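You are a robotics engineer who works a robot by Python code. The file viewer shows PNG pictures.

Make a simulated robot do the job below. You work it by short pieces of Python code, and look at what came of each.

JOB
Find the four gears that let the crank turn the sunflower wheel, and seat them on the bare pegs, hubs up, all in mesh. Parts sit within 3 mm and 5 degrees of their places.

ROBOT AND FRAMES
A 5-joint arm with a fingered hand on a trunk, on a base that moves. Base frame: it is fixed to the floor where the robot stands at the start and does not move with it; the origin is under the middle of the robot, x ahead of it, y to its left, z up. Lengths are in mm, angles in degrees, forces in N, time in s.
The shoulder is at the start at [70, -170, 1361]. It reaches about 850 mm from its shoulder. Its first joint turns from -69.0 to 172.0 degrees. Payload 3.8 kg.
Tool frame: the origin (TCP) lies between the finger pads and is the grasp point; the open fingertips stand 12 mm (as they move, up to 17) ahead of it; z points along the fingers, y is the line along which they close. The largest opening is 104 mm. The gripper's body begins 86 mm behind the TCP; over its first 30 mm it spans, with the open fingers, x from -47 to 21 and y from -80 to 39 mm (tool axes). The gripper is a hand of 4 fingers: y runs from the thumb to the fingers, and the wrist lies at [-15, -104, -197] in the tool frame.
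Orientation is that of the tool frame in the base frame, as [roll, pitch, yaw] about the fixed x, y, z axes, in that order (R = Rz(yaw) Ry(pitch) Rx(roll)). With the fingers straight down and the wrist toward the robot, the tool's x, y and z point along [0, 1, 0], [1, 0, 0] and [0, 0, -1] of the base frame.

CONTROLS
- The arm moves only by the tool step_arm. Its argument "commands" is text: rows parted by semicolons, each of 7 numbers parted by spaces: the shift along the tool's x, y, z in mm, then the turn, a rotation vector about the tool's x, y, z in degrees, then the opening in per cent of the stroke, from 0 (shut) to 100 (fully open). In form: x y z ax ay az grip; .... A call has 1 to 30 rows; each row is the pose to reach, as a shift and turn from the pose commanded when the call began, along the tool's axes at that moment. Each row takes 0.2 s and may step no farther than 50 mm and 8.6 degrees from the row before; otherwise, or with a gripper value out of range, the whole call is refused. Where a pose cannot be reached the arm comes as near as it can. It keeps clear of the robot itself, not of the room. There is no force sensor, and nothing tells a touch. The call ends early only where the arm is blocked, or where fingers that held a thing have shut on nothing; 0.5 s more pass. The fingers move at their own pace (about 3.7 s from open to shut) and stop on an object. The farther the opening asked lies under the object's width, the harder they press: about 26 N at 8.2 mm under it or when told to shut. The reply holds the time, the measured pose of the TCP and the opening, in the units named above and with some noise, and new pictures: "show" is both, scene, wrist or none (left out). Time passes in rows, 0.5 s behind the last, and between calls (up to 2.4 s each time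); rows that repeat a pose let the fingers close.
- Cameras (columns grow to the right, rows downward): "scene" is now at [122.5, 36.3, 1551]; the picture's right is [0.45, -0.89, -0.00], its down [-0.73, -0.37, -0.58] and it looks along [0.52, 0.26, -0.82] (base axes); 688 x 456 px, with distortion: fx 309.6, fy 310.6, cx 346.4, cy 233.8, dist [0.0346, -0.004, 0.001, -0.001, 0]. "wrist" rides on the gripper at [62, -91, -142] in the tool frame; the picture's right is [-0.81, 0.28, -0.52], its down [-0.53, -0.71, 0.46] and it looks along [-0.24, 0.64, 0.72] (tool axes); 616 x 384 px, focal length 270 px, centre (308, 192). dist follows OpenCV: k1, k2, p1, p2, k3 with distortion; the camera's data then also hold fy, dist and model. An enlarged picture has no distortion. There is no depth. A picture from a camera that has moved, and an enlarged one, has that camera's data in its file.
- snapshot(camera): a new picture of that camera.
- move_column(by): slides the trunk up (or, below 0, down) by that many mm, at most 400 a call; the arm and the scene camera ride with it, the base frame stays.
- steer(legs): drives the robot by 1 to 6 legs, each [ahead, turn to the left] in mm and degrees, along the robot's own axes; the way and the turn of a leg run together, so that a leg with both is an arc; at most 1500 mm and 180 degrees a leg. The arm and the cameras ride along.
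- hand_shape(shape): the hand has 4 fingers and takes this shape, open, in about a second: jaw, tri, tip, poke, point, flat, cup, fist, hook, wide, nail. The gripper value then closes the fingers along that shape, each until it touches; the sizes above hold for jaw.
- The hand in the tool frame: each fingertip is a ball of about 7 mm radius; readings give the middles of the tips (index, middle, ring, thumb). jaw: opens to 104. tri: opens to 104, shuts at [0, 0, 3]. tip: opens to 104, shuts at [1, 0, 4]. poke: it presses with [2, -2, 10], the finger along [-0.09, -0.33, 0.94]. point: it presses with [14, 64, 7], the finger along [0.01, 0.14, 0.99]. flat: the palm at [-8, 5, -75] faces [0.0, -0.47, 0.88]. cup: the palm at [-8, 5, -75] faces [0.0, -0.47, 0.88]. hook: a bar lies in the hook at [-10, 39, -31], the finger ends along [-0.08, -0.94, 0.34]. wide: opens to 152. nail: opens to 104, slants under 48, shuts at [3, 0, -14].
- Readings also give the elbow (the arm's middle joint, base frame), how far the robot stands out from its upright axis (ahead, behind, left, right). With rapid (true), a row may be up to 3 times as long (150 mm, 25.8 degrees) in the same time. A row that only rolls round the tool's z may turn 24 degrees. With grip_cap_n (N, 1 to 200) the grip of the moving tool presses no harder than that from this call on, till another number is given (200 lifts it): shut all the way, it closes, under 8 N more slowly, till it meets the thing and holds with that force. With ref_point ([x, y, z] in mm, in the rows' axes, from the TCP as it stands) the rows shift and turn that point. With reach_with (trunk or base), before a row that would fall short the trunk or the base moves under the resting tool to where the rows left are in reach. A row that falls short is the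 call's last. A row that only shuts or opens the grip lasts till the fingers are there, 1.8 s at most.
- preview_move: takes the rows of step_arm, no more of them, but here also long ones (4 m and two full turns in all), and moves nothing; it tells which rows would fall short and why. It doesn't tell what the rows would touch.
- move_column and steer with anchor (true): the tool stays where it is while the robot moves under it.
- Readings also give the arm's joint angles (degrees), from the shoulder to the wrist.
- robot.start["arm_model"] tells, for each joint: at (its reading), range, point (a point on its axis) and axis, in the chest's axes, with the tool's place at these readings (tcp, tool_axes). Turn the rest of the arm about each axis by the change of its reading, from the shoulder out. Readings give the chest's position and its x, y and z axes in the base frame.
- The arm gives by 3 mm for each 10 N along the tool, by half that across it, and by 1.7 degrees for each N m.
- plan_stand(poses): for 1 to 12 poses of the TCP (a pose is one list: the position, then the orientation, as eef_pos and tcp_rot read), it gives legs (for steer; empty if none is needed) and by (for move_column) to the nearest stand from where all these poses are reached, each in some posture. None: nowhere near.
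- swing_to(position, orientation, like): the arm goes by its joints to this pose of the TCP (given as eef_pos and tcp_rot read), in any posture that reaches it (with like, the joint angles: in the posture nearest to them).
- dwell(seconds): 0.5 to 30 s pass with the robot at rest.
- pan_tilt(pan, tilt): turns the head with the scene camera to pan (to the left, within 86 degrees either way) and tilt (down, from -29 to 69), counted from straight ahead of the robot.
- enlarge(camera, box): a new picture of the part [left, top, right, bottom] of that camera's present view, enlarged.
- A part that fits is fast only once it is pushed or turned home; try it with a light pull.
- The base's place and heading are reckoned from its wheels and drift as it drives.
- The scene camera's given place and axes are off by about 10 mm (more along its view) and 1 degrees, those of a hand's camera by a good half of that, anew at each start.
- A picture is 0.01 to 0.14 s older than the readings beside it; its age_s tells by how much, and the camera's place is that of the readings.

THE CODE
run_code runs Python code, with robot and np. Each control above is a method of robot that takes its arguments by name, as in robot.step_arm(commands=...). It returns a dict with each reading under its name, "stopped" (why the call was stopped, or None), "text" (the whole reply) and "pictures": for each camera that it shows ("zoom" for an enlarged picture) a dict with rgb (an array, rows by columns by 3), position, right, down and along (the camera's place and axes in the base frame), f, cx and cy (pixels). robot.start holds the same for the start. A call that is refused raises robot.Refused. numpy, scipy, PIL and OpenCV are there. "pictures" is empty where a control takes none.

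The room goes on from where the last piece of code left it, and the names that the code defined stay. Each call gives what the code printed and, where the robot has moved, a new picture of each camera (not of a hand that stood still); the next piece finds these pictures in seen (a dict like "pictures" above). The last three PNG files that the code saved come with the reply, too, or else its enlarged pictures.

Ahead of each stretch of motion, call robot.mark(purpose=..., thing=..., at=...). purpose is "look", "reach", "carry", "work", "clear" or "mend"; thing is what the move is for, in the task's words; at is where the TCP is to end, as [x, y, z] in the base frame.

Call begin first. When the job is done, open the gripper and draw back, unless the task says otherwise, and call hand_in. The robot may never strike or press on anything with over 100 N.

Request:
begin()

```text
The code runs in /workdir/runs/start0.
t: 0.0
eef_pos: [405.3, -270.5, 1027.8]
tcp_rot: [179.9, 0.1, 89.9]
gripper_width: 103.6
shape: jaw
fingertips: [[6.0, 57.0, 2.7], [-11.2, 59.0, 4.0], [-27.8, 58.9, -0.4], [0.1, -59.3, 1.7]]
joint angles: [-53.0, 131.2, 0.0, 136.5, 0.0, -46.5, 131.2]
elbow: [267.6, -425.5, 1475.4]
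trunk travel left (down, up): [-814.0, 126.0]
robot x, y, heading: [0.4, -0.4, -0.0]
stands out: [480.0, 272.0, 309.0, 505.0]
chest position: [0.3, 0.1, 1361.4]
chest axes: [[1.0, 0.0, 0.0], [0.0, 1.0, 0.0002], [0.0, -0.0002, 1.0]]
head pan, tilt: [26.8, 54.7]
at 0 s; pictures: scene, wrist
```

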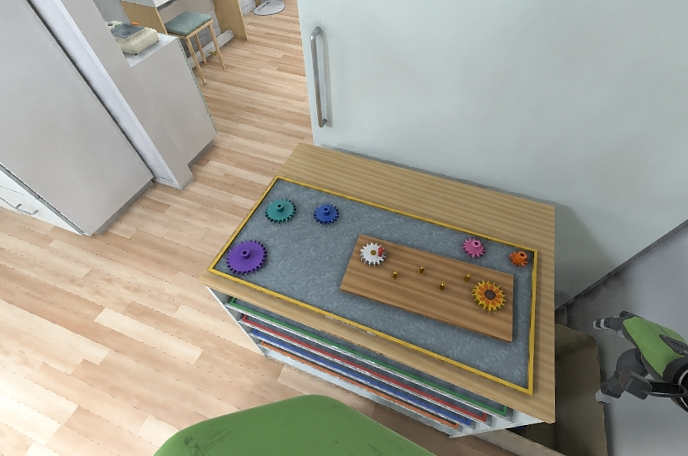

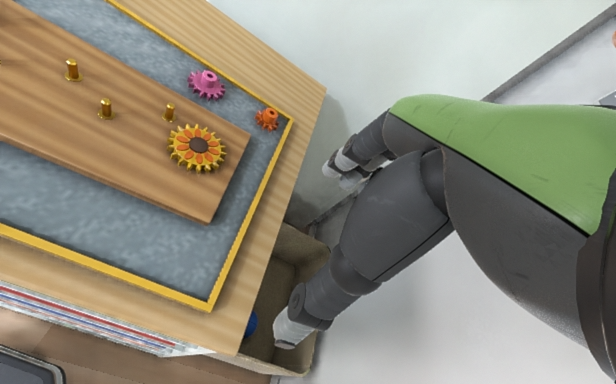

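```python
import json
print({k:v for k,v in robot.start.items() if k not in ('pictures','text')})
for c,p in robot.start['pictures'].items():
    print(c,{k:v for k,v in p.items() if k!='rgb'})
from PIL import Image
import cv2
Z={}
for n,b in dict(board=[335,225,535,350],left=[215,185,350,285],right=[450,225,540,320]).items():
    r=robot.enlarge(camera='scene',box=b)
    p=r['pictures']['zoom']; Z[n]=p
    print(n,p['rgb'].shape,{k:v for k,v in p.items() if k!='rgb'})
```

```text
{'stopped': None, 't': 0.0, 'eef_pos': [405.3, -270.5, 1027.8], 'tcp_rot': [179.9, 0.1, 89.9], 'gripper_width': 103.6, 'shape': 'jaw', 'fingertips': [[6.0, 57.0, 2.7], [-11.2, 59.0, 4.0], [-27.8, 58.9, -0.4], [0.1, -59.3, 1.7]], 'joint angles': [-53.0, 131.2, 0.0, 136.5, 0.0, -46.5, 131.2], 'elbow': [267.6, -425.5, 1475.4], 'trunk travel left (down, up)': [-814.0, 126.0], 'robot x, y, heading': [0.4, -0.4, -0.0], 'stands out': [480.0, 272.0, 309.0, 505.0], 'chest position': [0.3, 0.1, 1361.4], 'chest axes': [[1.0, 0.0, 0.0], [0.0, 1.0, 0.0002], [0.0, -0.0002, 1.0]], 'head pan, tilt': [26.8, 54.7], 'arm_model': {'at': [-52.99, 131.22, 0.0, 136.47, 0.0, -46.45, 131.22], 'range': [[-66.0, 170.0], [-23.0, 147.0], [0.0, 0.0], [2.0, 144.0], [0.0, 0.0], [-115.0, 115.0], [-172.0, 172.0]], 'point': [[69.9, -100.1, 0.1], [69.9, -169.3, 0.1], [123.5, -245.9, 40.5], [266.5, -424.6, 111.2], [293.1, -390.5, 26.1], [299.5, -285.5, -135.3], [332.6, -285.5, -179.3]], 'axis': [[0.0, -1.0, 0.0002], [-0.602, 0.0002, 0.7985], [0.0, 0.0, 0.0], [0.6006, 0.6591, 0.4526], [0.0, 0.0, 0.0], [0.6006, 0.6591, 0.4526], [0.6019, 0.0, -0.7986]], 'slides': [False, False, False, False, False, False, False], 'tcp': [404.0, -270.5, -332.6], 'tool_axes': [[-0.0002, 1.0, -0.0002], [1.0, 0.0002, 0.0001], [0.0001, -0.0002, -1.0]]}}
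scene {'position': array([ 122.5,   36.3, 1551. ]), 'right': array([ 4.510e-01, -8.925e-01, -2.000e-04]), 'down': array([-0.7285, -0.3679, -0.5779]), 'along': array([ 0.5157,  0.2608, -0.8161]), 'f': 309.6, 'cx': 346.4, 'cy': 233.8, 'fy': 310.6, 'dist': array([ 0.0346, -0.004 ,  0.001 , -0.001 ,  0.    ]), 'model': 'radial', 'age_s': 0.117}
wrist {'position': array([ 313.9, -210. , 1170.2]), 'right': array([ 0.2761, -0.8102,  0.517 ]), 'down': array([-0.7123, -0.5337, -0.4558]), 'along': array([ 0.6453, -0.2424, -0.7245]), 'f': 269.6, 'cx': 308.0, 'cy': 192.0, 'age_s': 0.098}
board (452, 688, 3) {'position': array([ 122.5,   36.3, 1551. ]), 'right': array([ 4.510e-01, -8.925e-01, -2.000e-04]), 'down': array([-0.7285, -0.3679, -0.5779]), 'along': array([ 0.5157,  0.2608, -0.8161]), 'f': 1075.5, 'cx': 39.5, 'cy': 41.4, 'age_s': 0.117}
left (452, 688, 3) {'position': array([ 122.5,   36.3, 1551. ]), 'right': array([ 4.510e-01, -8.925e-01, -2.000e-04]), 'down': array([-0.7285, -0.3679, -0.5779]), 'along': array([ 0.5157,  0.2608, -0.8161]), 'f': 1405.4, 'cx': 631.9, 'cy': 220.7, 'age_s': 0.117}
right (452, 688, 3) {'position': array([ 122.5,   36.3, 1551. ]), 'right': array([ 4.510e-01, -8.925e-01, -2.000e-04]), 'down': array([-0.7285, -0.3679, -0.5779]), 'along': array([ 0.5157,  0.2608, -0.8161]), 'f': 1488.0, 'cx': -363.9, 'cy': 42.1, 'age_s': 0.117}
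at 0 s; pictures: 002_zoom.png, 003_zoom.png, 004_zoom.png
```

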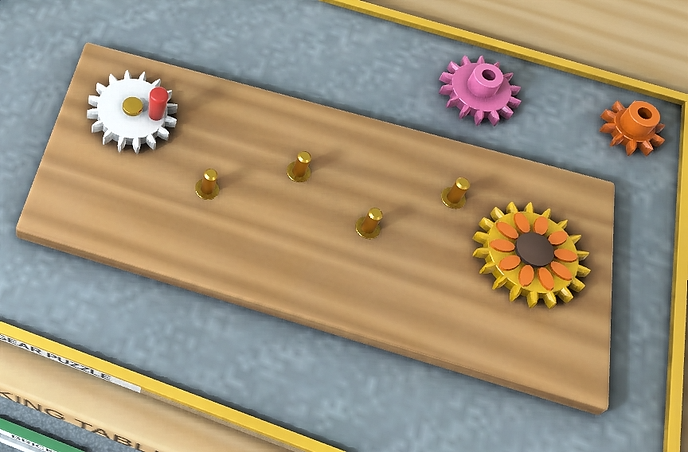

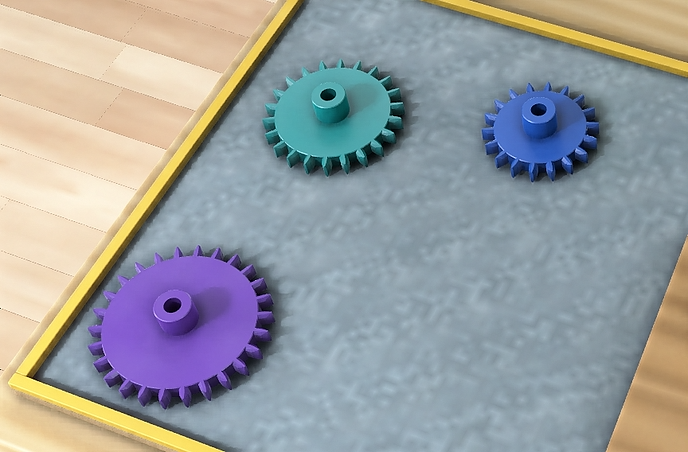

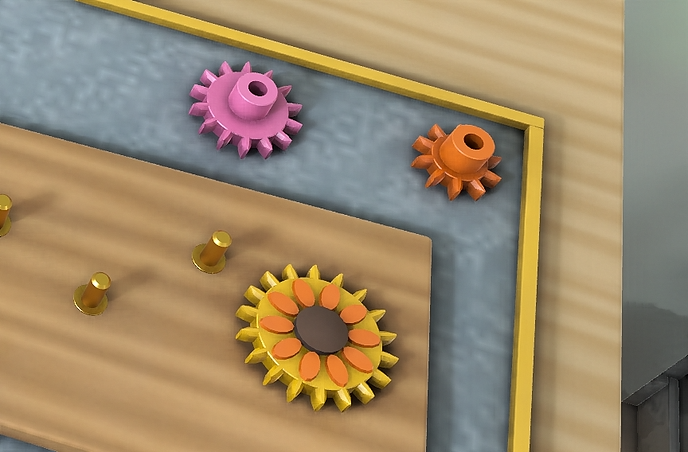

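```python
import os
print(os.getcwd(), os.listdir('.'))
def zoom(cam,box,name=None):
    r=robot.enlarge(camera=cam,box=[int(round(v)) for v in box])
    p=r['pictures']['zoom']
    if name: Z[name]=p
    return p
zoom('wrist',[40,40,200,140],'w0a')
zoom('wrist',[150,55,310,190],'w0b')
zoom('scene',[350,230,464,305],'s0a')
for n in ['w0a','w0b','s0a']:
    p=Z[n];print(n,p['rgb'].shape,{k:v for k,v in p.items() if k!='rgb'})
```

```text
/workdir/runs/start0 ['now.json', '.link', '.new', '.mark', '.shown', 'printed.txt', 'pics']
w0a (384, 616, 3) {'position': array([ 313.9, -210. , 1170.2]), 'right': array([ 0.2761, -0.8102,  0.517 ]), 'down': array([-0.7123, -0.5337, -0.4558]), 'along': array([ 0.6453, -0.2424, -0.7245]), 'f': 1035.3, 'cx': 1029.9, 'cy': 583.7, 'age_s': 0.098}
w0b (384, 616, 3) {'position': array([ 313.9, -210. , 1170.2]), 'right': array([ 0.2761, -0.8102,  0.517 ]), 'down': array([-0.7123, -0.5337, -0.4558]), 'along': array([ 0.6453, -0.2424, -0.7245]), 'f': 766.9, 'cx': 529.9, 'cy': 389.7, 'age_s': 0.098}
s0a (452, 688, 3) {'position': array([ 122.5,   36.3, 1551. ]), 'right': array([ 4.510e-01, -8.925e-01, -2.000e-04]), 'down': array([-0.7285, -0.3679, -0.5779]), 'along': array([ 0.5157,  0.2608, -0.8161]), 'f': 1875.9, 'cx': -21.8, 'cy': 23.2, 'age_s': 0.117}
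at 0 s; pictures: 005_zoom.png, 006_zoom.png, 007_zoom.png
```

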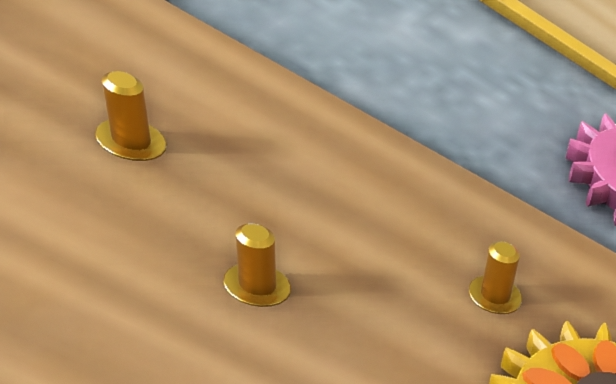

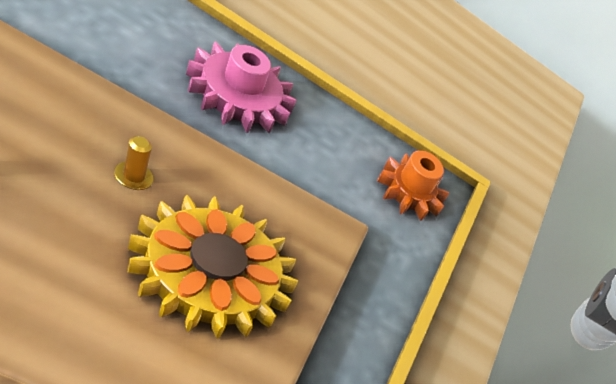

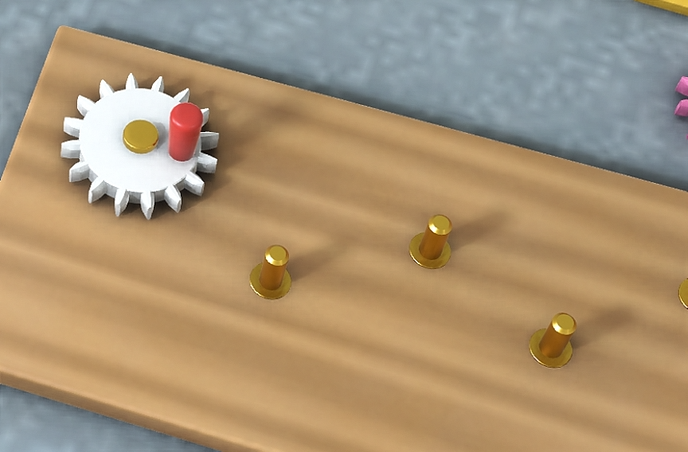

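```python
def ray(p,u,v):
    if 'dist' in p:
        K=np.array([[p['f'],0,p['cx']],[0,p['fy'],p['cy']],[0,0,1]])
        x,y=cv2.undistortPoints(np.array([[[u,v]]],float),K,np.array(p['dist']))[0,0]
    else:
        x=(u-p['cx'])/p['f'];y=(v-p['cy'])/p['f']
    d=np.array(p['along'])+x*np.array(p['right'])+y*np.array(p['down'])
    return np.array(p['position'],float),d/np.linalg.norm(d)
def onz(p,u,v,z):
    o,d=ray(p,u,v);return o+d*(z-o[2])/d[2]
def tri(obs):
    A=np.zeros((3,3));b=np.zeros(3);R=[]
    for p,u,v in obs:
        o,d=ray(p,u,v);M=np.eye(3)-np.outer(d,d);A+=M;b+=M@o;R.append((o,M))
    X=np.linalg.solve(A,b)
    return X,[np.linalg.norm(M@(X-o)) for o,M in R]
def proj(p,X):
    X=np.atleast_2d(X)-p['position']
    B=np.array([p['right'],p['down'],p['along']]).T
    c=np.linalg.solve(B,X.T).T
    x=c[:,0]/c[:,2];y=c[:,1]/c[:,2]
    if 'dist' in p:
        k1,k2,p1,p2,k3=p['dist'];r2=x*x+y*y;s=1+k1*r2+k2*r2*r2+k3*r2**3
        x,y=x*s+2*p1*x*y+p2*(r2+2*x*x),y*s+p1*(r2+2*y*y)+2*p2*x*y
    return np.stack([p['cx']+p['f']*x,p['cy']+p.get('fy',p['f'])*y],1)
np.set_printoptions(precision=2,suppress=True,linewidth=150)
for n,o in dict(p2top=[(Z['s0a'],439,223),(Z['w0a'],121,80)],p2b=[(Z['s0a'],430.5,250),(Z['w0a'],131,140)],
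  p3top=[(Z['s0a'],563,322),(Z['w0a'],254,233)],p3b=[(Z['s0a'],551,347),(Z['w0a'],257,284)],
  p4top=[(Z['right'],221,239),(Z['w0a'],503,250)],p4b=[(Z['right'],209,258),(Z['w0a'],495,295)],
  sun=[(Z['right'],322,329),(Z['w0b'],219,254)],
  pink=[(Z['right'],258,88),(Z['w0b'],250,59)],orange=[(Z['right'],473,141),(Z['w0b'],427,164)],
  bcorner=[(Z['right'],432,237),(Z['w0b'],368,228)],tray=[(Z['right'],545,118),(Z['w0b'],490,182)]).items():
    print(n,*tri(o))
```

```text
p2top [566.87  37.87 844.14] [np.float64(1.994210642065183), np.float64(1.9942106420651797)]
p2b [567.01  37.02 819.51] [np.float64(1.4591446784509772), np.float64(1.4591446784510387)]
p3top [545.42 -23.25 842.16] [np.float64(1.0923398291749995), np.float64(1.092339829174867)]
p3b [545.5  -24.   817.96] [np.float64(0.6030015059186673), np.float64(0.6030015059187342)]
p4top [600.78 -75.11 838.84] [np.float64(2.0222448330658542), np.float64(2.022244833065808)]
p4b [602.22 -75.72 813.13] [np.float64(1.068164974064698), np.float64(1.0681649740646089)]
sun [ 579.04 -137.11  825.98] [np.float64(0.673298679277073), np.float64(0.6732986792771173)]
pink [719.34 -72.93 825.34] [np.float64(3.1984799287748933), np.float64(3.198479928774806)]
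orange [ 745.8  -195.06  817.39] [np.float64(4.276238813764885), np.float64(4.276238813765)]
bcorner [ 682.76 -188.37  798.62] [np.float64(2.040902040853498), np.float64(2.0409020408535645)]
tray [ 803.88 -240.03  792.12] [np.float64(4.894240323245285), np.float64(4.894240323245085)]
at 0 s; pictures: none, as the robot has not moved
```

```python
S0=robot.start['pictures']['scene'];W0=robot.start['pictures']['wrist']
cen=dict(purple=(247,257),teal=(280,211),blue=(326,214),pink=(473,247),orange=(519,258),crank=(373,254),sun=(489,295))
for n,(u,v) in cen.items():
    zoom('scene',[u-45,v-30,u+45,v+30],'s0_'+n)
def rect(p,c,z,half=60,res=0.3):
    n=int(2*half/res)
    a=(np.arange(n)-n/2+.5)*res
    # image up = +x, image right = -y
    X=c[0]-a[:,None]+0*a[None,:];Y=c[1]-a[None,:]+0*a[:,None]
    uv=proj(p,np.stack([X.ravel(),Y.ravel(),np.full(n*n,z)],1)).reshape(n,n,2).astype(np.float32)
    return cv2.remap(p['rgb'],uv[...,0],uv[...,1],cv2.INTER_CUBIC)
ims=[]
for n,(u,v) in cen.items():
    z=820 if n in('crank','sun') else 808
    c=onz(S0,u,v,z);print(n,c)
    ims.append(rect(Z['s0_'+n],c,z))
ims.append(0*ims[0])
Image.fromarray(np.vstack([np.hstack(ims[:4]),np.hstack(ims[4:])])).save('g.png')
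```

```text
purple [397.14 484.95 808.  ]
teal [576.35 496.06 808.  ]
blue [630.16 363.37 808.  ]
pink [713.52 -68.01 808.  ]
orange [ 734.52 -188.74  808.  ]
crank [556.71 173.5  820.  ]
sun [ 578.61 -136.15  820.  ]
at 0 s; pictures: g.png
```

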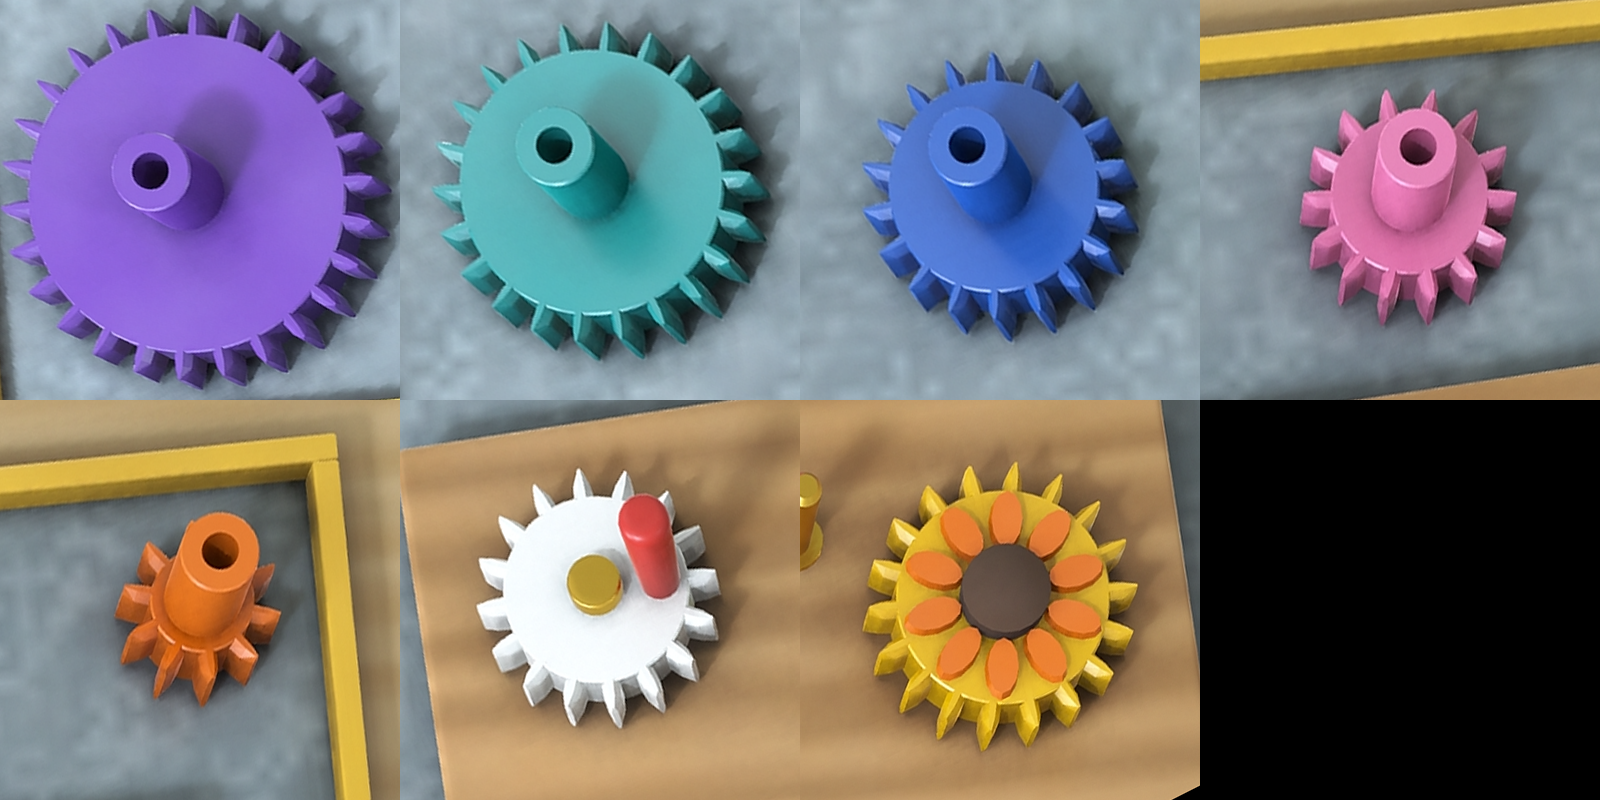

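```python
for zb in (805,815,825):
    P=[onz(Z['s0a'],140.5,134,zb+15),onz(Z['s0a'],270,281,zb),onz(Z['s0a'],430.5,250,zb),onz(Z['s0a'],551,347,zb),onz(Z['right'],209,258,zb),onz(Z['right'],322,329,zb+15)]
    P=np.array(P);print(P,np.linalg.norm(np.diff(P[:,:2],axis=0),axis=1))
print(robot.start['text'])
```

```text
[[ 562.42  175.45  820.  ]
 [ 527.12   95.79  805.  ]
 [ 574.1    37.25  805.  ]
 [ 552.28  -24.97  805.  ]
 [ 606.26  -76.6   805.  ]
 [ 582.03 -138.28  820.  ]] [87.14 75.06 65.94 74.69 66.27]
[[ 556.41  173.55  830.  ]
 [ 521.7    94.99  815.  ]
 [ 568.05   37.24  815.  ]
 [ 546.52  -24.15  815.  ]
 [ 599.77  -75.08  815.  ]
 [ 575.74 -135.89  830.  ]] [85.89 74.05 65.05 73.69 65.39]
[[ 550.39  171.64  840.  ]
 [ 516.28   94.19  825.  ]
 [ 561.99   37.22  825.  ]
 [ 540.75  -23.33  825.  ]
 [ 593.29  -73.57  825.  ]
 [ 569.46 -133.5   840.  ]] [84.63 73.04 64.17 72.69 64.5 ]
t: 0.0
eef_pos: [405.3, -270.5, 1027.8]
tcp_rot: [179.9, 0.1, 89.9]
gripper_width: 103.6
shape: jaw
fingertips: [[6.0, 57.0, 2.7], [-11.2, 59.0, 4.0], [-27.8, 58.9, -0.4], [0.1, -59.3, 1.7]]
joint angles: [-53.0, 131.2, 0.0, 136.5, 0.0, -46.5, 131.2]
elbow: [267.6, -425.5, 1475.4]
trunk travel left (down, up): [-814.0, 126.0]
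robot x, y, heading: [0.4, -0.4, -0.0]
stands out: [480.0, 272.0, 309.0, 505.0]
chest position: [0.3, 0.1, 1361.4]
chest axes: [[1.0, 0.0, 0.0], [0.0, 1.0, 0.0002], [0.0, -0.0002, 1.0]]
head pan, tilt: [26.8, 54.7]
at 0 s; pictures: none, as the robot has not moved
```

```python
from scipy.spatial.transform import Rotation as Rot
from scipy.optimize import least_squares
AM=robot.start['arm_model']
JI=[0,1,3,5,6]
q0=np.array(AM['at'])[JI];QR=np.array(AM['range'])[JI]
JP=np.array(AM['point'])[JI];JA=np.array(AM['axis'])[JI];JA/=np.linalg.norm(JA,axis=1)[:,None]
T0=np.array(AM['tcp']);R0=np.array(AM['tool_axes']).T
def fk(q,full=False):
    R=np.eye(3);t=np.zeros(3);pts=[]
    for i in range(5):
        pts.append(R@JP[i]+t)
        Ri=cv2.Rodrigues(JA[i]*np.radians(q[i]-q0[i]))[0]
        t=R@(JP[i]-Ri@JP[i])+t;R=R@Ri
    if full: return R@T0+t,R@R0,np.array(pts)
    return R@T0+t,R@R0
def Rz(a): return Rot.from_euler('z',a,degrees=True).as_matrix()
def ik5(p,ax=np.array([0,0,1.]),qi=None,off=np.zeros(3)):
    def f(q):
        t,R=fk(q);return np.r_[t+R@off-p,200*(R@ax-[0,0,-1])]
    s=least_squares(f,np.clip(q0 if qi is None else qi,QR[:,0]+.1,QR[:,1]-.1),bounds=(QR[:,0],QR[:,1]))
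    t,R=fk(s.x)
    return s.x,np.linalg.norm(s.fun),np.degrees(np.arctan2(R[1,1],R[0,1]))
print(fk(np.zeros(5),True))
rng=np.random.default_rng(0)
def allik(p,**k):
    out=[]
    for i in range(12):
        q,e,y=ik5(p,qi=q0 if i==0 else rng.uniform(QR[:,0],QR[:,1]),**k)
        if e<.5 and not any(np.abs(q-o[0]).max()<2 for o in out): out.append((q,y))
    return out
TG=dict(purple=(397,485),teal=(576,496),pink=(713,-68),orange=(734,-189),p1=(522,95),p2=(568,37),p3=(546,-24),p4=(600,-75))
for dz in (-530,-430,-330,-230):
    print('dz',dz)
    for n,(x,y) in TG.items():
        print('  ',n,[(q.round(0).tolist(),round(yy)) for q,yy in allik(np.array([x,y,dz]))])
for u,v in [(194,281),(299,143),(555,207),(555,423),(208,270),(277,177),(537,250),(532,394)]:
    print(onz(S0,u,v,797))
```

```text
(array([  34.8 , -154.54, -843.31]), array([[-0. ,  0.8, -0.6],
       [ 1. , -0. , -0. ],
       [-0. , -0.6, -0.8]]), array([[  69.9 , -100.1 ,    0.1 ],
       [  69.91, -169.3 ,    0.11],
       [  99.62, -169.49, -339.44],
       [  70.02, -169.51, -622.85],
       [  70.05, -169.49, -677.91]]))
dz -530
   purple []
   teal []
   pink []
   orange []
   p1 []
   p2 [([19.0, -18.0, 68.0, -55.0, -28.0], 29)]
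   p3 [([12.0, -13.0, 80.0, -58.0, -22.0], 20)]
   p4 [([21.0, -7.0, 69.0, -54.0, -11.0], 12)]
dz -430
   purple []
   teal []
   pink [([45.0, -7.0, 47.0, -56.0, -8.0], 11)]
   orange [([49.0, 3.0, 40.0, -52.0, 3.0], -4)]
   p1 []
   p2 [([21.0, -20.0, 86.0, -75.0, -32.0], 34)]
   p3 [([15.0, -15.0, 97.0, -78.0, -25.0], 24)]
   p4 [([22.0, -8.0, 87.0, -73.0, -13.0], 13)]
dz -330
   purple []
   teal []
   pink [([48.0, -7.0, 63.0, -74.0, -8.0], 12)]
   orange [([50.0, 3.0, 58.0, -71.0, 3.0], -5)]
   p1 []
   p2 [([28.0, -22.0, 96.0, -93.0, -34.0], 39)]
   p3 [([23.0, -17.0, 107.0, -96.0, -26.0], 28)]
   p4 [([29.0, -9.0, 98.0, -91.0, -13.0], 15)]
dz -230
   purple []
   teal []
   pink [([55.0, -8.0, 69.0, -87.0, -7.0], 12)]
   orange [([58.0, 3.0, 64.0, -85.0, 3.0], -5)]
   p1 []
   p2 []
   p3 [([35.0, -18.0, 111.0, -113.0, -24.0], 30)]
   p4 [([40.0, -10.0, 103.0, -106.0, -12.0], 16)]
[278.33 571.06 797.  ]
[890.02 623.19 797.  ]
[ 986.03 -260.26  797.  ]
[ 369.68 -318.3   797.  ]
[320.47 560.69 797.  ]
[703.76 595.79 797.  ]
[ 793.87 -232.66  797.  ]
[ 403.47 -270.27  797.  ]
at 0 s; pictures: none, as the robot has not moved
```

```python
RD=np.array([[0,1,0],[1,0,0],[0,0,-1.]])
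def ik6(xy,Rt,qi):
    def f(q):
        t,R=fk(q);return np.r_[t[:2]-xy,200*cv2.Rodrigues(R@Rt.T)[0].ravel()]
    s=least_squares(f,np.clip(qi,QR[:,0]+.1,QR[:,1]-.1),bounds=(QR[:,0],QR[:,1]),max_nfev=60)
    return s.x,np.linalg.norm(s.fun),fk(s.x)[0][2]
import time
t=time.time()
for xy in [(405,-270),(522,95),(568,-30),(568,-170),(568,-320),(500,-450),(713,-68),(734,-189)]:
    print(xy)
    for yaw in range(-60,91,15):
        out=[]
        for qi in [q0,[20,0,80,-60,0],[20,40,80,-60,50],[0,90,90,-40,100],[60,60,60,-60,40]]:
            q,e,dz=ik6(np.array(xy),Rz(yaw)@RD,np.array(qi,float))
            if e<.5 and not any(np.abs(q-o[0]).max()<2 for o in out): out.append((q,dz))
        if out: print('   ',yaw,[(q.round(0).tolist(),round(dz)) for q,dz in out])
print(time.time()-t)
```

```text
(405, -270)
    -30 [([-6.0, 22.0, 134.0, -97.0, 38.0], -374)]
    -15 [([-11.0, 13.0, 86.0, -39.0, 22.0], -630)]
    0 [([-53.0, 132.0, 136.0, -46.0, 132.0], -332)]
    15 [([-48.0, 122.0, 133.0, -32.0, 111.0], -330)]
    30 [([-47.0, 119.0, 128.0, -18.0, 96.0], -333)]
    45 [([-47.0, 119.0, 122.0, -3.0, 84.0], -332)]
    60 [([-46.0, 123.0, 117.0, 11.0, 75.0], -323)]
    75 [([-46.0, 127.0, 113.0, 24.0, 67.0], -307)]
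    90 [([-46.0, 133.0, 108.0, 37.0, 58.0], -287)]
(522, 95)
(568, -30)
    15 [([39.0, -9.0, 3.0, -6.0, -12.0], -665)]
(568, -170)
(568, -320)
    -30 [([17.0, 18.0, 92.0, -77.0, 30.0], -430)]
    15 [([-42.0, 143.0, 101.0, 4.0, 131.0], -221)]
    30 [([-33.0, 142.0, 93.0, 26.0, 121.0], -134)]
(500, -450)
    -60 [([10.0, 32.0, 89.0, -80.0, 60.0], -454)]
    -45 [([10.0, 26.0, 64.0, -48.0, 46.0], -582)]
    -15 [([-61.0, 126.0, 97.0, -19.0, 139.0], -375)]
    0 [([-53.0, 120.0, 96.0, -6.0, 120.0], -346)]
    15 [([-49.0, 118.0, 91.0, 9.0, 106.0], -324)]
    30 [([-47.0, 118.0, 85.0, 25.0, 95.0], -297)]
    45 [([-46.0, 121.0, 78.0, 41.0, 86.0], -260)]
    60 [([-44.0, 125.0, 70.0, 59.0, 78.0], -205)]
(713, -68)
(734, -189)
6.079817056655884
at 0 s; pictures: none, as the robot has not moved
```

```python
def rel(xy,base): 
    return (Rz(-base[2])[:2,:2]@(np.array(xy[:2],float)-base[:2]))
seeds=[q0,[20,40,80,-60,50],[-50,70,100,-20,80],[-20,30,120,-60,80]]
def sols(xy,yaw,seeds=seeds):
    out=[]
    for qi in seeds:
        q,e,dz=ik6(np.array(xy),Rz(yaw)@RD,np.array(qi,float))
        if e<.5 and not any(np.abs(q-o[0]).max()<2 for o in out): out.append((q,dz))
    return out
t=time.time()
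for th in (45,60,75):
    print('heading',th)
    for n,xy in TG.items():
        r=rel(xy,np.array([0,0,th]))
        L=[]
        for yaw in range(-120,106,15):
            for q,dz in sols(r,yaw): L.append(f"{yaw}:{dz:.0f}({q[0]:.0f},{q[1]:.0f},{q[2]:.0f})")
        print('  ',n,r.round(0),' '.join(L))
print(time.time()-t)
```

```text
heading 45
   purple [624.  62.] 30:-519(33,-18,48)
   teal [758. -57.] 
   pink [ 456. -552.] -105:-395(21,40,77) -90:-471(14,38,72) -75:-536(11,36,64) -60:-614(16,31,40) -15:-384(-57,110,85) 0:-365(-53,107,80) 15:-342(-51,108,74) 30:-309(-50,110,67) 45:-262(-50,114,59) 60:-192(-50,119,48)
   orange [ 385. -653.] -120:-506(26,42,39) -105:-546(22,40,37) -90:-583(21,39,29) -30:-409(-60,101,73) -15:-392(-55,97,68) 0:-368(-53,98,61) 15:-331(-52,100,53) 30:-275(-52,104,44)
   p1 [ 436. -302.] -30:-458(-7,22,115) -15:-386(-66,143,125) 0:-342(-53,130,127) 15:-334(-48,122,124) 30:-331(-46,120,119) 45:-322(-46,121,114) 60:-306(-45,124,108) 75:-283(-45,128,103) 90:-257(-45,133,99) 105:-240(-46,139,94)
   p2 [ 428. -375.] -60:-384(0,33,119) -45:-483(-8,30,107) -30:-638(-4,22,73) -15:-388(-60,122,119) 0:-378(-53,113,116) 15:-377(-51,110,112) 30:-372(-50,110,106) 45:-361(-50,113,101) 60:-344(-51,117,96) 75:-327(-52,122,90) 90:-313(-55,127,86) 105:-313(-59,133,81)
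   p3 [ 369. -403.] -75:-422(-9,37,120) -60:-470(-16,37,114) -45:-532(-19,35,104) -30:-419(-65,115,122) -30:-699(-6,22,58) -15:-416(-55,99,120) 0:-426(-53,94,114) 15:-430(-53,95,109) 30:-426(-54,98,104) 45:-417(-56,103,99) 60:-405(-58,108,94) 75:-394(-60,114,90) 90:-388(-64,120,85)
   p4 [ 371. -477.] -120:-475(5,34,89) -105:-477(-0,36,95) -90:-496(-6,37,96) -75:-524(-10,37,95) -60:-566(-13,36,88) -45:-653(-7,30,64) -30:-436(-61,103,109) -15:-439(-55,94,105) 0:-442(-53,92,99) 15:-437(-53,93,94) 30:-425(-55,97,89) 45:-409(-56,102,84) 60:-391(-59,107,79) 75:-376(-62,112,74)
heading 60
   purple [ 619. -101.] 
   teal [ 718. -251.] 
   pink [ 298. -651.] -120:-608(20,39,22) -105:-628(14,38,26) -90:-646(14,38,20) -45:-465(-62,90,80) -30:-466(-55,84,74) -15:-457(-53,83,68) 0:-437(-53,85,62) 15:-407(-54,88,56) 30:-370(-56,92,49) 45:-325(-58,97,42) 60:-274(-62,103,33) 75:-178(-65,109,15)
   orange [ 203. -730.] -60:-471(-66,84,66) -45:-475(-56,77,59) -30:-465(-52,75,52) -15:-438(-52,77,44) 0:-396(-53,80,37) 15:-336(-55,85,28)
   p1 [ 343. -405.] -90:-409(-8,37,122) -75:-441(-16,39,120) -60:-478(-22,39,117) -45:-528(-24,38,108) -30:-419(-61,103,125) -30:-678(-14,25,69) -15:-433(-54,89,120) 0:-446(-53,87,114) 15:-449(-54,89,109) 30:-445(-56,93,104) 45:-436(-58,99,99) 60:-425(-60,105,95) 75:-416(-63,111,91)
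   p2 [ 316. -473.] -120:-544(-4,32,87) -105:-529(-10,36,95) -90:-529(-16,38,99) -75:-539(-21,40,100) -60:-560(-24,41,96) -45:-618(-22,36,82) -30:-467(-54,82,111) -15:-482(-52,78,104) 0:-484(-53,79,99) 15:-477(-55,84,94) 30:-464(-57,89,90) 45:-450(-60,95,86) 60:-435(-63,101,82)
   p3 [ 252. -485.] -120:-607(-12,32,81) -105:-579(-20,36,92) -90:-562(-27,40,99) -75:-552(-33,45,102) -60:-539(-41,52,105) -30:-571(-42,52,93) -15:-547(-49,60,94) 0:-532(-53,67,92) 15:-516(-57,74,89) 30:-499(-60,80,87) 45:-482(-63,87,84)
   p4 [ 235. -557.] -120:-665(-4,33,52) -105:-645(-13,36,65) -90:-629(-20,39,73) -75:-619(-26,42,76) -60:-495(-66,84,103) -60:-621(-29,44,75) -45:-553(-46,60,89) -30:-558(-46,60,83) -15:-545(-50,64,80) 0:-527(-53,70,77) 15:-506(-56,75,74) 30:-483(-60,81,71) 45:-461(-63,87,68)
heading 75
   purple [ 571. -258.] -15:-557(15,10,72)
   teal [ 628. -428.] -45:-370(35,25,72) 0:-226(-53,142,75) 15:-93(-42,142,64)
   pink [ 119. -706.] -60:-542(-52,63,60) -45:-546(-47,61,50) -30:-526(-47,63,45) -15:-494(-50,66,41) 0:-454(-53,70,36) 15:-406(-56,75,30) 30:-349(-60,80,23) 45:-268(-64,86,12)
   orange [   7. -758.] -75:-521(-56,61,46) -60:-525(-47,58,31) -45:-497(-46,59,23) -30:-449(-47,62,15) -15:-373(-50,67,6)
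   p1 [ 227. -480.] -120:-616(-16,31,82) -105:-582(-25,36,94) -90:-560(-32,42,102) -75:-539(-40,49,107) -30:-650(-33,38,75) -15:-575(-47,54,90) 0:-550(-53,62,90) 15:-530(-57,70,89) 30:-511(-61,77,87) 45:-494(-65,84,84)
   p2 [ 183. -539.] -120:-681(-12,32,57) -105:-646(-23,36,73) -90:-613(-33,42,84) -75:-570(-45,52,95) -45:-741(-7,30,18) -30:-635(-38,45,69) -15:-591(-47,54,75) 0:-562(-53,61,75) 15:-536(-58,68,74) 30:-512(-62,74,73)
   p3 [ 118. -534.] -120:-696(-21,31,59) -105:-643(-34,38,79) -90:-581(-50,49,95) -30:-696(-31,36,46) -15:-633(-45,45,63) 0:-592(-53,53,68) 15:-559(-59,61,70) 30:-531(-64,68,70)
   p4 [  83. -599.] -120:-724(-4,32,18) -105:-693(-24,36,48) -90:-627(-43,46,72) -45:-691(-24,37,28) -30:-644(-38,44,44) -15:-602(-46,50,51) 0:-565(-53,56,53) 15:-530(-59,63,54) 30:-498(-64,69,54)
15.654479503631592
at 0 s; pictures: none, as the robot has not moved
```

```python
p=zoom('wrist',[0,260,200,384],'w0c')
zoom('scene',[190,260,560,456],'s0c')
for u,v in [(0,345),(55,362),(66,375),(62,384)]:
    print([onz(W0,u,v,z).round(0) for z in (0,150,300)])
print('cabinet feet',onz(S0,265,356,0),onz(S0,450,437,0))
def rpy(R): return Rot.from_matrix(R).as_euler('xyz',degrees=True)
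for names,yaw in [(['pink','orange','p2','p4'],45),(['purple','teal','p1','p3'],90),(list(TG),75)]:
    r=robot.plan_stand(poses=[[*TG[n],830,*rpy(Rz(yaw)@RD).round(1).tolist()] for n in names])
    print(r['text'] if r else r)
```

```text
[array([259.,  73.,   0.]), array([266.,  37., 150.]), array([273.,   0., 300.])]
[array([265., -68.,   0.]), array([271., -86., 150.]), array([ 277., -105.,  300.])]
[array([ 247., -114.,    0.]), array([ 255., -127.,  150.]), array([ 264., -139.,  300.])]
[array([ 226., -120.,    0.]), array([ 237., -132.,  150.]), array([ 249., -143.,  300.])]
cabinet feet [292.69 557.34   0.  ] [ 378.84 -315.71    0.  ]
legs: None
by: None
legs: None
by: None
legs: None
by: None
at 0 s; pictures: scene, wrist, 015_zoom.png, 016_zoom.png
```

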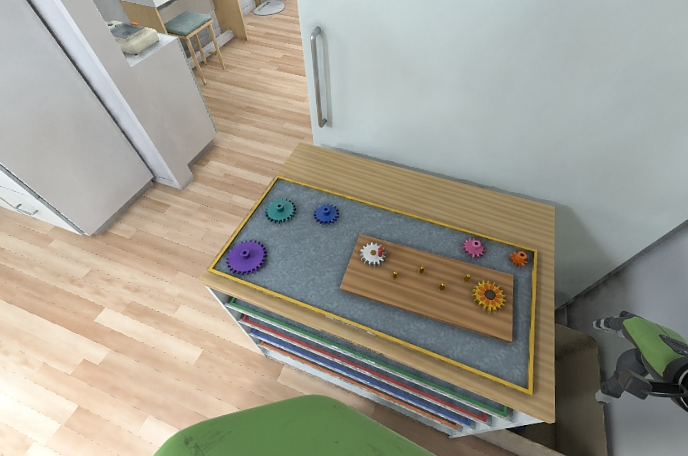

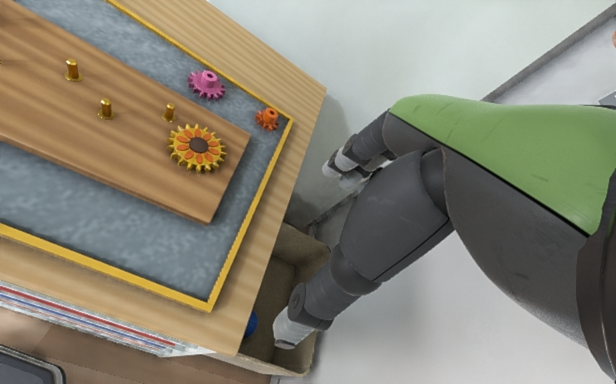

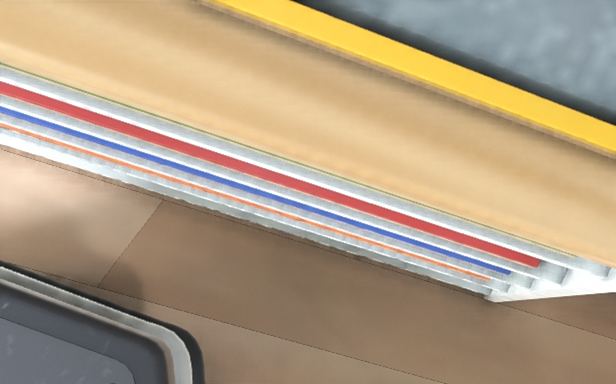

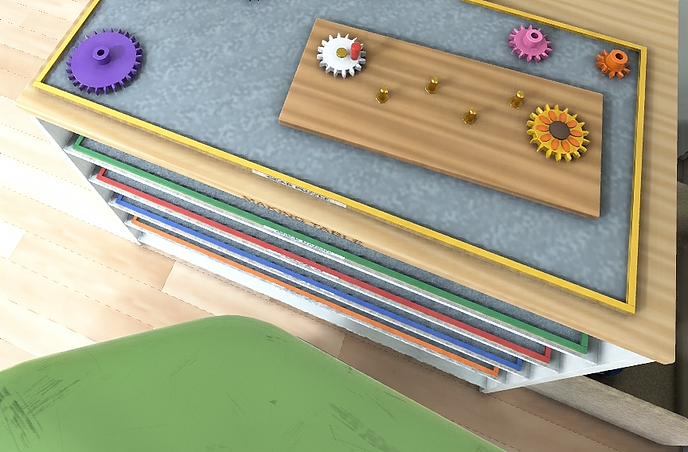

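```python
for c in [';'.join(f'0 0 {z} 0 0 0 100' for z in range(10,151,10)),';'.join(f'0 0 {-z} 0 0 0 100' for z in range(10,151,10)),';'.join(f'{-z} 0 0 0 0 0 100' for z in range(20,301,20)),';'.join(f'0 0 0 0 0 {-z} 100' for z in range(10,100,10))]:
    r=robot.preview_move(commands=c);print(r['text']);print('--')
print(r.keys())
```

```text
would fall short: row 1, 2, 3, 4, 5, 6, 7, 8, 9, 10, 11, 12, 13, 14, 15 (row 1: the arm can't take that pose from this posture; short by 8.0 mm and 0.0 degrees; the last pose is in reach with the trunk moved by -150.0 mm; with reach_with the robot looks for a place from which the rows are in reach)
fingertips at the last pose, as now bent (base frame): [[462.0, -265.0, 875.0], [463.0, -282.0, 874.0], [463.0, -299.0, 878.0], [345.0, -271.0, 876.0]]
--
would fall short: row 1, 2, 3, 4, 5, 6, 7, 8, 9, 10, 11, 12, 13, 14, 15 (row 1: the arm can't take that pose from this posture; short by 9.0 mm and 0.0 degrees; no clear posture reaches the last pose from here; with reach_with the robot looks for a place from which the rows are in reach)
fingertips at the last pose, as now bent (base frame): [[462.0, -265.0, 1175.0], [463.0, -282.0, 1174.0], [463.0, -299.0, 1178.0], [345.0, -271.0, 1176.0]]
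--
would fall short: row 1, 2, 3, 4, 5, 6, 7, 8, 9, 10, 11, 12, 13, 14, 15 (row 1: the arm can't take that pose from this posture; short by 16.0 mm and 0.0 degrees; no clear posture reaches the last pose from here; with reach_with the robot looks for a place from which the rows are in reach)
fingertips at the last pose, as now bent (base frame): [[462.0, -565.0, 1025.0], [463.0, -582.0, 1024.0], [463.0, -599.0, 1028.0], [345.0, -571.0, 1026.0]]
--
would fall short: row 6, 7, 8, 9 (row 6: the arm can't take that pose from this posture; short by 3.0 mm and 4.0 degrees; no clear posture reaches the last pose from here; with reach_with the robot looks for a place from which the rows are in reach)
fingertips at the last pose, as now bent (base frame): [[398.0, -213.0, 1025.0], [415.0, -212.0, 1024.0], [432.0, -212.0, 1028.0], [404.0, -330.0, 1026.0]]
--
dict_keys(['stopped', 'text', 'would fall short', 'fingertips at the last pose, as now bent (base frame)', 'pictures'])
at 0 s; pictures: scene, wrist
```

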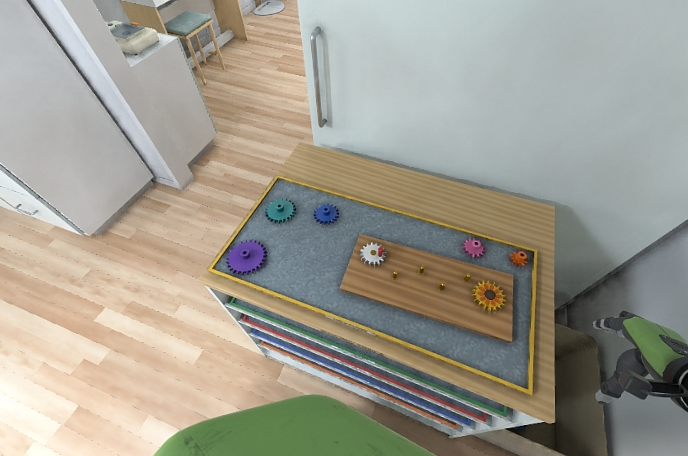

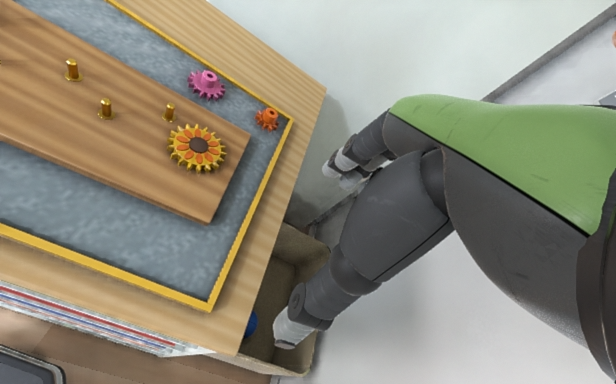

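```python
zoom('scene',[405,250,519,325],'s0b')
ST={'0':robot.start}
LOG=[]
def show(r):
    global last
    last=r;LOG.append({k:v for k,v in r.items() if k!='pictures'})
    print({k:r.get(k) for k in ('stopped','t','eef_pos','tcp_rot','gripper_width','fingertips','joint angles','robot x, y, heading','chest position','stands out')})
robot.mark(purpose='look',thing='the room on the right and the gear board',at=[405,-270,1028])
r=robot.pan_tilt(pan=-42,tilt=55);show(r)
print(r['text'])
S1=r['pictures']['scene']
```

```text
{'stopped': None, 't': 1.8, 'eef_pos': [405.2, -270.5, 1027.8], 'tcp_rot': [179.9, 0.1, 89.9], 'gripper_width': 103.6, 'fingertips': [[6.0, 57.0, 2.7], [-11.2, 59.0, 4.0], [-27.8, 58.9, -0.4], [0.1, -59.3, 1.7]], 'joint angles': [-53.0, 131.2, 0.0, 136.5, 0.0, -46.5, 131.2], 'robot x, y, heading': [0.4, -0.4, -0.0], 'chest position': [0.2, 0.1, 1361.4], 'stands out': [480.0, 272.0, 309.0, 505.0]}
t: 1.8
eef_pos: [405.2, -270.5, 1027.8]
tcp_rot: [179.9, 0.1, 89.9]
gripper_width: 103.6
shape: jaw
fingertips: [[6.0, 57.0, 2.7], [-11.2, 59.0, 4.0], [-27.8, 58.9, -0.4], [0.1, -59.3, 1.7]]
joint angles: [-53.0, 131.2, 0.0, 136.5, 0.0, -46.5, 131.2]
elbow: [267.6, -425.5, 1475.4]
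trunk travel left (down, up): [-814.0, 126.0]
robot x, y, heading: [0.4, -0.4, -0.0]
stands out: [480.0, 272.0, 309.0, 505.0]
chest position: [0.2, 0.1, 1361.4]
chest axes: [[1.0, 0.0, 0.0], [0.0, 1.0, 0.0002], [0.0, -0.0002, 1.0]]
head pan, tilt: [-41.9, 55.0]
at 2 s; pictures: scene, wrist, 026_zoom.png
```

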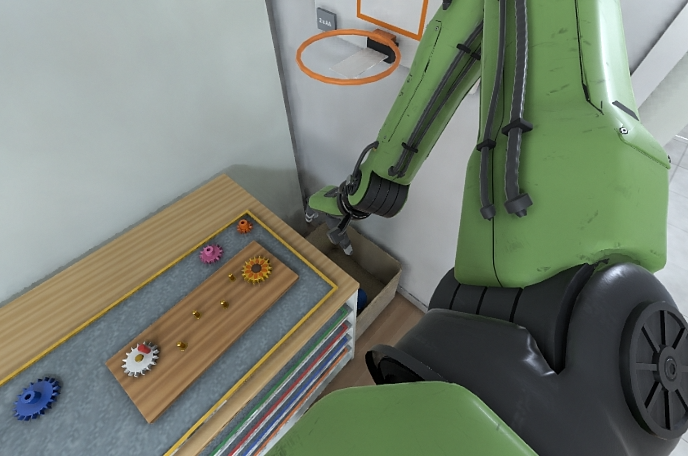

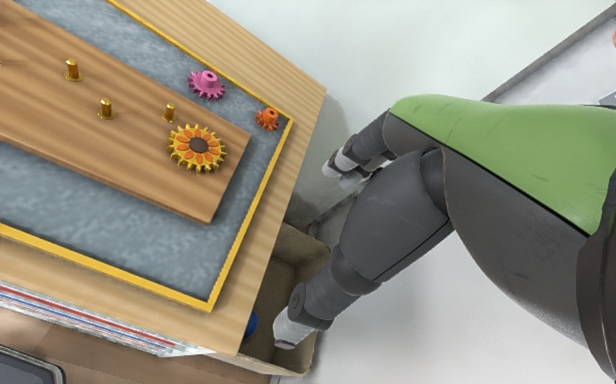

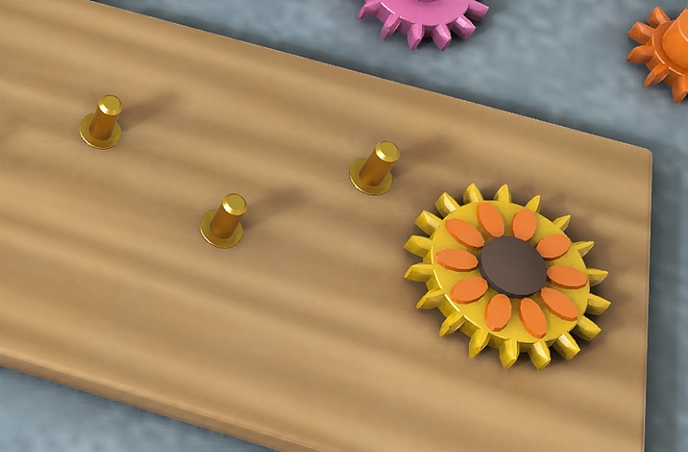

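```python
print({k:v for k,v in S1.items() if k!='rgb'})
print('wall base',onz(S1,400,292,0),onz(S1,426,312,0))
for u,v in [(385,45),(297,57),(348,85),(348,30),(400,60)]:
    o,d=ray(S1,u,v);print((u,v),[ (o+d*(y-o[1])/d[1]).round(0) for y in (-400,-500,-600,-700)])
zoom('scene',[105,215,305,395],'s1all');zoom('scene',[180,210,294,285],'s1a');zoom('scene',[115,300,229,385],'s1b');zoom('scene',[170,255,284,330],'s1c')
zoom('scene',[270,0,450,110]);zoom('wrist',[480,0,616,130]);zoom('scene',[300,280,440,420])
for n in ['pink','orange','p2','p4']:
    for th in (40,45,50):
        L=[]
        for yaw in (-30,-15,0,15,30,45):
            q,e,dz=ik6(rel(TG[n],np.array([0,0,th])),Rz(yaw)@RD,q0)
            if e<.5:
                el=Rz(th)@fk(q,True)[2][2]+[0,0,830-dz]
                L.append(f"{yaw}:{dz:.0f} J1 {q[0]:.0f} el{el.round(0).tolist()}")
        print(n,th,' | '.join(L))
```

```text
{'position': array([ 110.2,  -54.3, 1550.6]), 'right': array([-0.67, -0.74, -0.  ]), 'down': array([-0.61,  0.55, -0.57]), 'along': array([ 0.43, -0.38, -0.82]), 'f': 309.6, 'cx': 346.4, 'cy': 233.8, 'fy': 310.6, 'dist': array([ 0.03, -0.  ,  0.  , -0.  ,  0.  ]), 'model': 'radial', 'age_s': 0.121}
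wall base [ 441.11 -740.03    0.  ] [ 276.44 -757.7     0.  ]
(385, 45) [array([ 416., -400., 1347.]), array([ 504., -500., 1288.]), array([ 592., -600., 1229.]), array([ 681., -700., 1170.])]
(297, 57) [array([ 637., -400., 1253.]), array([ 789., -500., 1166.]), array([ 942., -600., 1080.]), array([1094., -700.,  994.])]
(348, 85) [array([ 491., -400., 1259.]), array([ 601., -500., 1175.]), array([ 711., -600., 1091.]), array([ 821., -700., 1007.])]
(348, 30) [array([ 491., -400., 1343.]), array([ 601., -500., 1282.]), array([ 712., -600., 1222.]), array([ 822., -700., 1162.])]
(400, 60) [array([ 386., -400., 1338.]), array([ 466., -500., 1277.]), array([ 546., -600., 1215.]), array([ 625., -700., 1154.])]
pink 40 -15:-365 J1 -59 el[476.0, -202.0, 1258.0] | 0:-336 J1 -53 el[464.0, -228.0, 1234.0] | 15:-308 J1 -50 el[460.0, -235.0, 1211.0] | 30:-269 J1 -48 el[460.0, -229.0, 1182.0] | 45:-210 J1 -46 el[461.0, -214.0, 1141.0]
pink 45 -15:-384 J1 -57 el[475.0, -215.0, 1252.0] | 0:-365 J1 -53 el[468.0, -230.0, 1233.0] | 15:-342 J1 -51 el[468.0, -230.0, 1213.0] | 30:-309 J1 -50 el[471.0, -220.0, 1190.0] | 45:-262 J1 -50 el[476.0, -203.0, 1158.0]
pink 50 -30:-420 J1 -62 el[485.0, -194.0, 1267.0] | -15:-408 J1 -56 el[473.0, -220.0, 1247.0] | 0:-393 J1 -53 el[470.0, -226.0, 1231.0] | 15:-370 J1 -52 el[473.0, -219.0, 1214.0] | 30:-338 J1 -53 el[479.0, -206.0, 1192.0] | 45:-295 J1 -53 el[487.0, -186.0, 1163.0]
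orange 40 -30:-394 J1 -64 el[460.0, -248.0, 1252.0] | -15:-370 J1 -57 el[445.0, -273.0, 1228.0] | 0:-345 J1 -53 el[441.0, -279.0, 1204.0] | 15:-309 J1 -51 el[443.0, -274.0, 1176.0] | 30:-253 J1 -50 el[450.0, -260.0, 1134.0]
orange 45 -30:-409 J1 -60 el[454.0, -257.0, 1244.0] | -15:-392 J1 -55 el[445.0, -271.0, 1223.0] | 0:-368 J1 -53 el[445.0, -271.0, 1201.0] | 15:-331 J1 -52 el[451.0, -261.0, 1173.0] | 30:-275 J1 -52 el[461.0, -244.0, 1132.0]
orange 50 -30:-428 J1 -57 el[448.0, -257.0, 1237.0] | -15:-413 J1 -54 el[445.0, -262.0, 1217.0] | 0:-385 J1 -53 el[449.0, -256.0, 1195.0] | 15:-344 J1 -53 el[458.0, -244.0, 1165.0] | 30:-282 J1 -54 el[470.0, -225.0, 1119.0]
p2 40 -15:-386 J1 -64 el[492.0, -103.0, 1300.0] | 0:-348 J1 -53 el[475.0, -177.0, 1277.0] | 15:-337 J1 -48 el[465.0, -210.0, 1261.0] | 30:-328 J1 -47 el[461.0, -219.0, 1252.0] | 45:-313 J1 -46 el[461.0, -214.0, 1245.0]
p2 45 -15:-388 J1 -60 el[493.0, -152.0, 1284.0] | 0:-378 J1 -53 el[478.0, -204.0, 1264.0] | 15:-377 J1 -51 el[471.0, -221.0, 1256.0] | 30:-372 J1 -50 el[472.0, -219.0, 1254.0] | 45:-361 J1 -50 el[476.0, -206.0, 1252.0]
p2 50 -15:-408 J1 -57 el[486.0, -192.0, 1265.0] | 0:-412 J1 -53 el[473.0, -220.0, 1254.0] | 15:-414 J1 -52 el[471.0, -223.0, 1255.0] | 30:-408 J1 -53 el[477.0, -212.0, 1257.0] | 45:-397 J1 -54 el[485.0, -193.0, 1258.0]
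p4 40 -15:-409 J1 -57 el[448.0, -268.0, 1270.0] | 0:-408 J1 -53 el[433.0, -291.0, 1258.0] | 15:-405 J1 -52 el[432.0, -293.0, 1254.0] | 30:-395 J1 -52 el[438.0, -284.0, 1251.0] | 45:-379 J1 -53 el[447.0, -268.0, 1247.0]
p4 45 -30:-436 J1 -61 el[461.0, -246.0, 1277.0] | -15:-439 J1 -55 el[434.0, -285.0, 1258.0] | 0:-442 J1 -53 el[428.0, -292.0, 1255.0] | 15:-437 J1 -53 el[433.0, -286.0, 1256.0] | 30:-425 J1 -55 el[444.0, -272.0, 1255.0] | 45:-409 J1 -56 el[456.0, -253.0, 1252.0]
p4 50 -30:-465 J1 -56 el[434.0, -273.0, 1259.0] | -15:-476 J1 -53 el[419.0, -287.0, 1253.0] | 0:-475 J1 -53 el[423.0, -284.0, 1256.0] | 15:-465 J1 -55 el[434.0, -273.0, 1258.0] | 30:-450 J1 -57 el[448.0, -257.0, 1258.0] | 45:-431 J1 -59 el[463.0, -236.0, 1255.0]
at 2 s; pictures: 033_zoom.png, 034_zoom.png, 035_zoom.png
```

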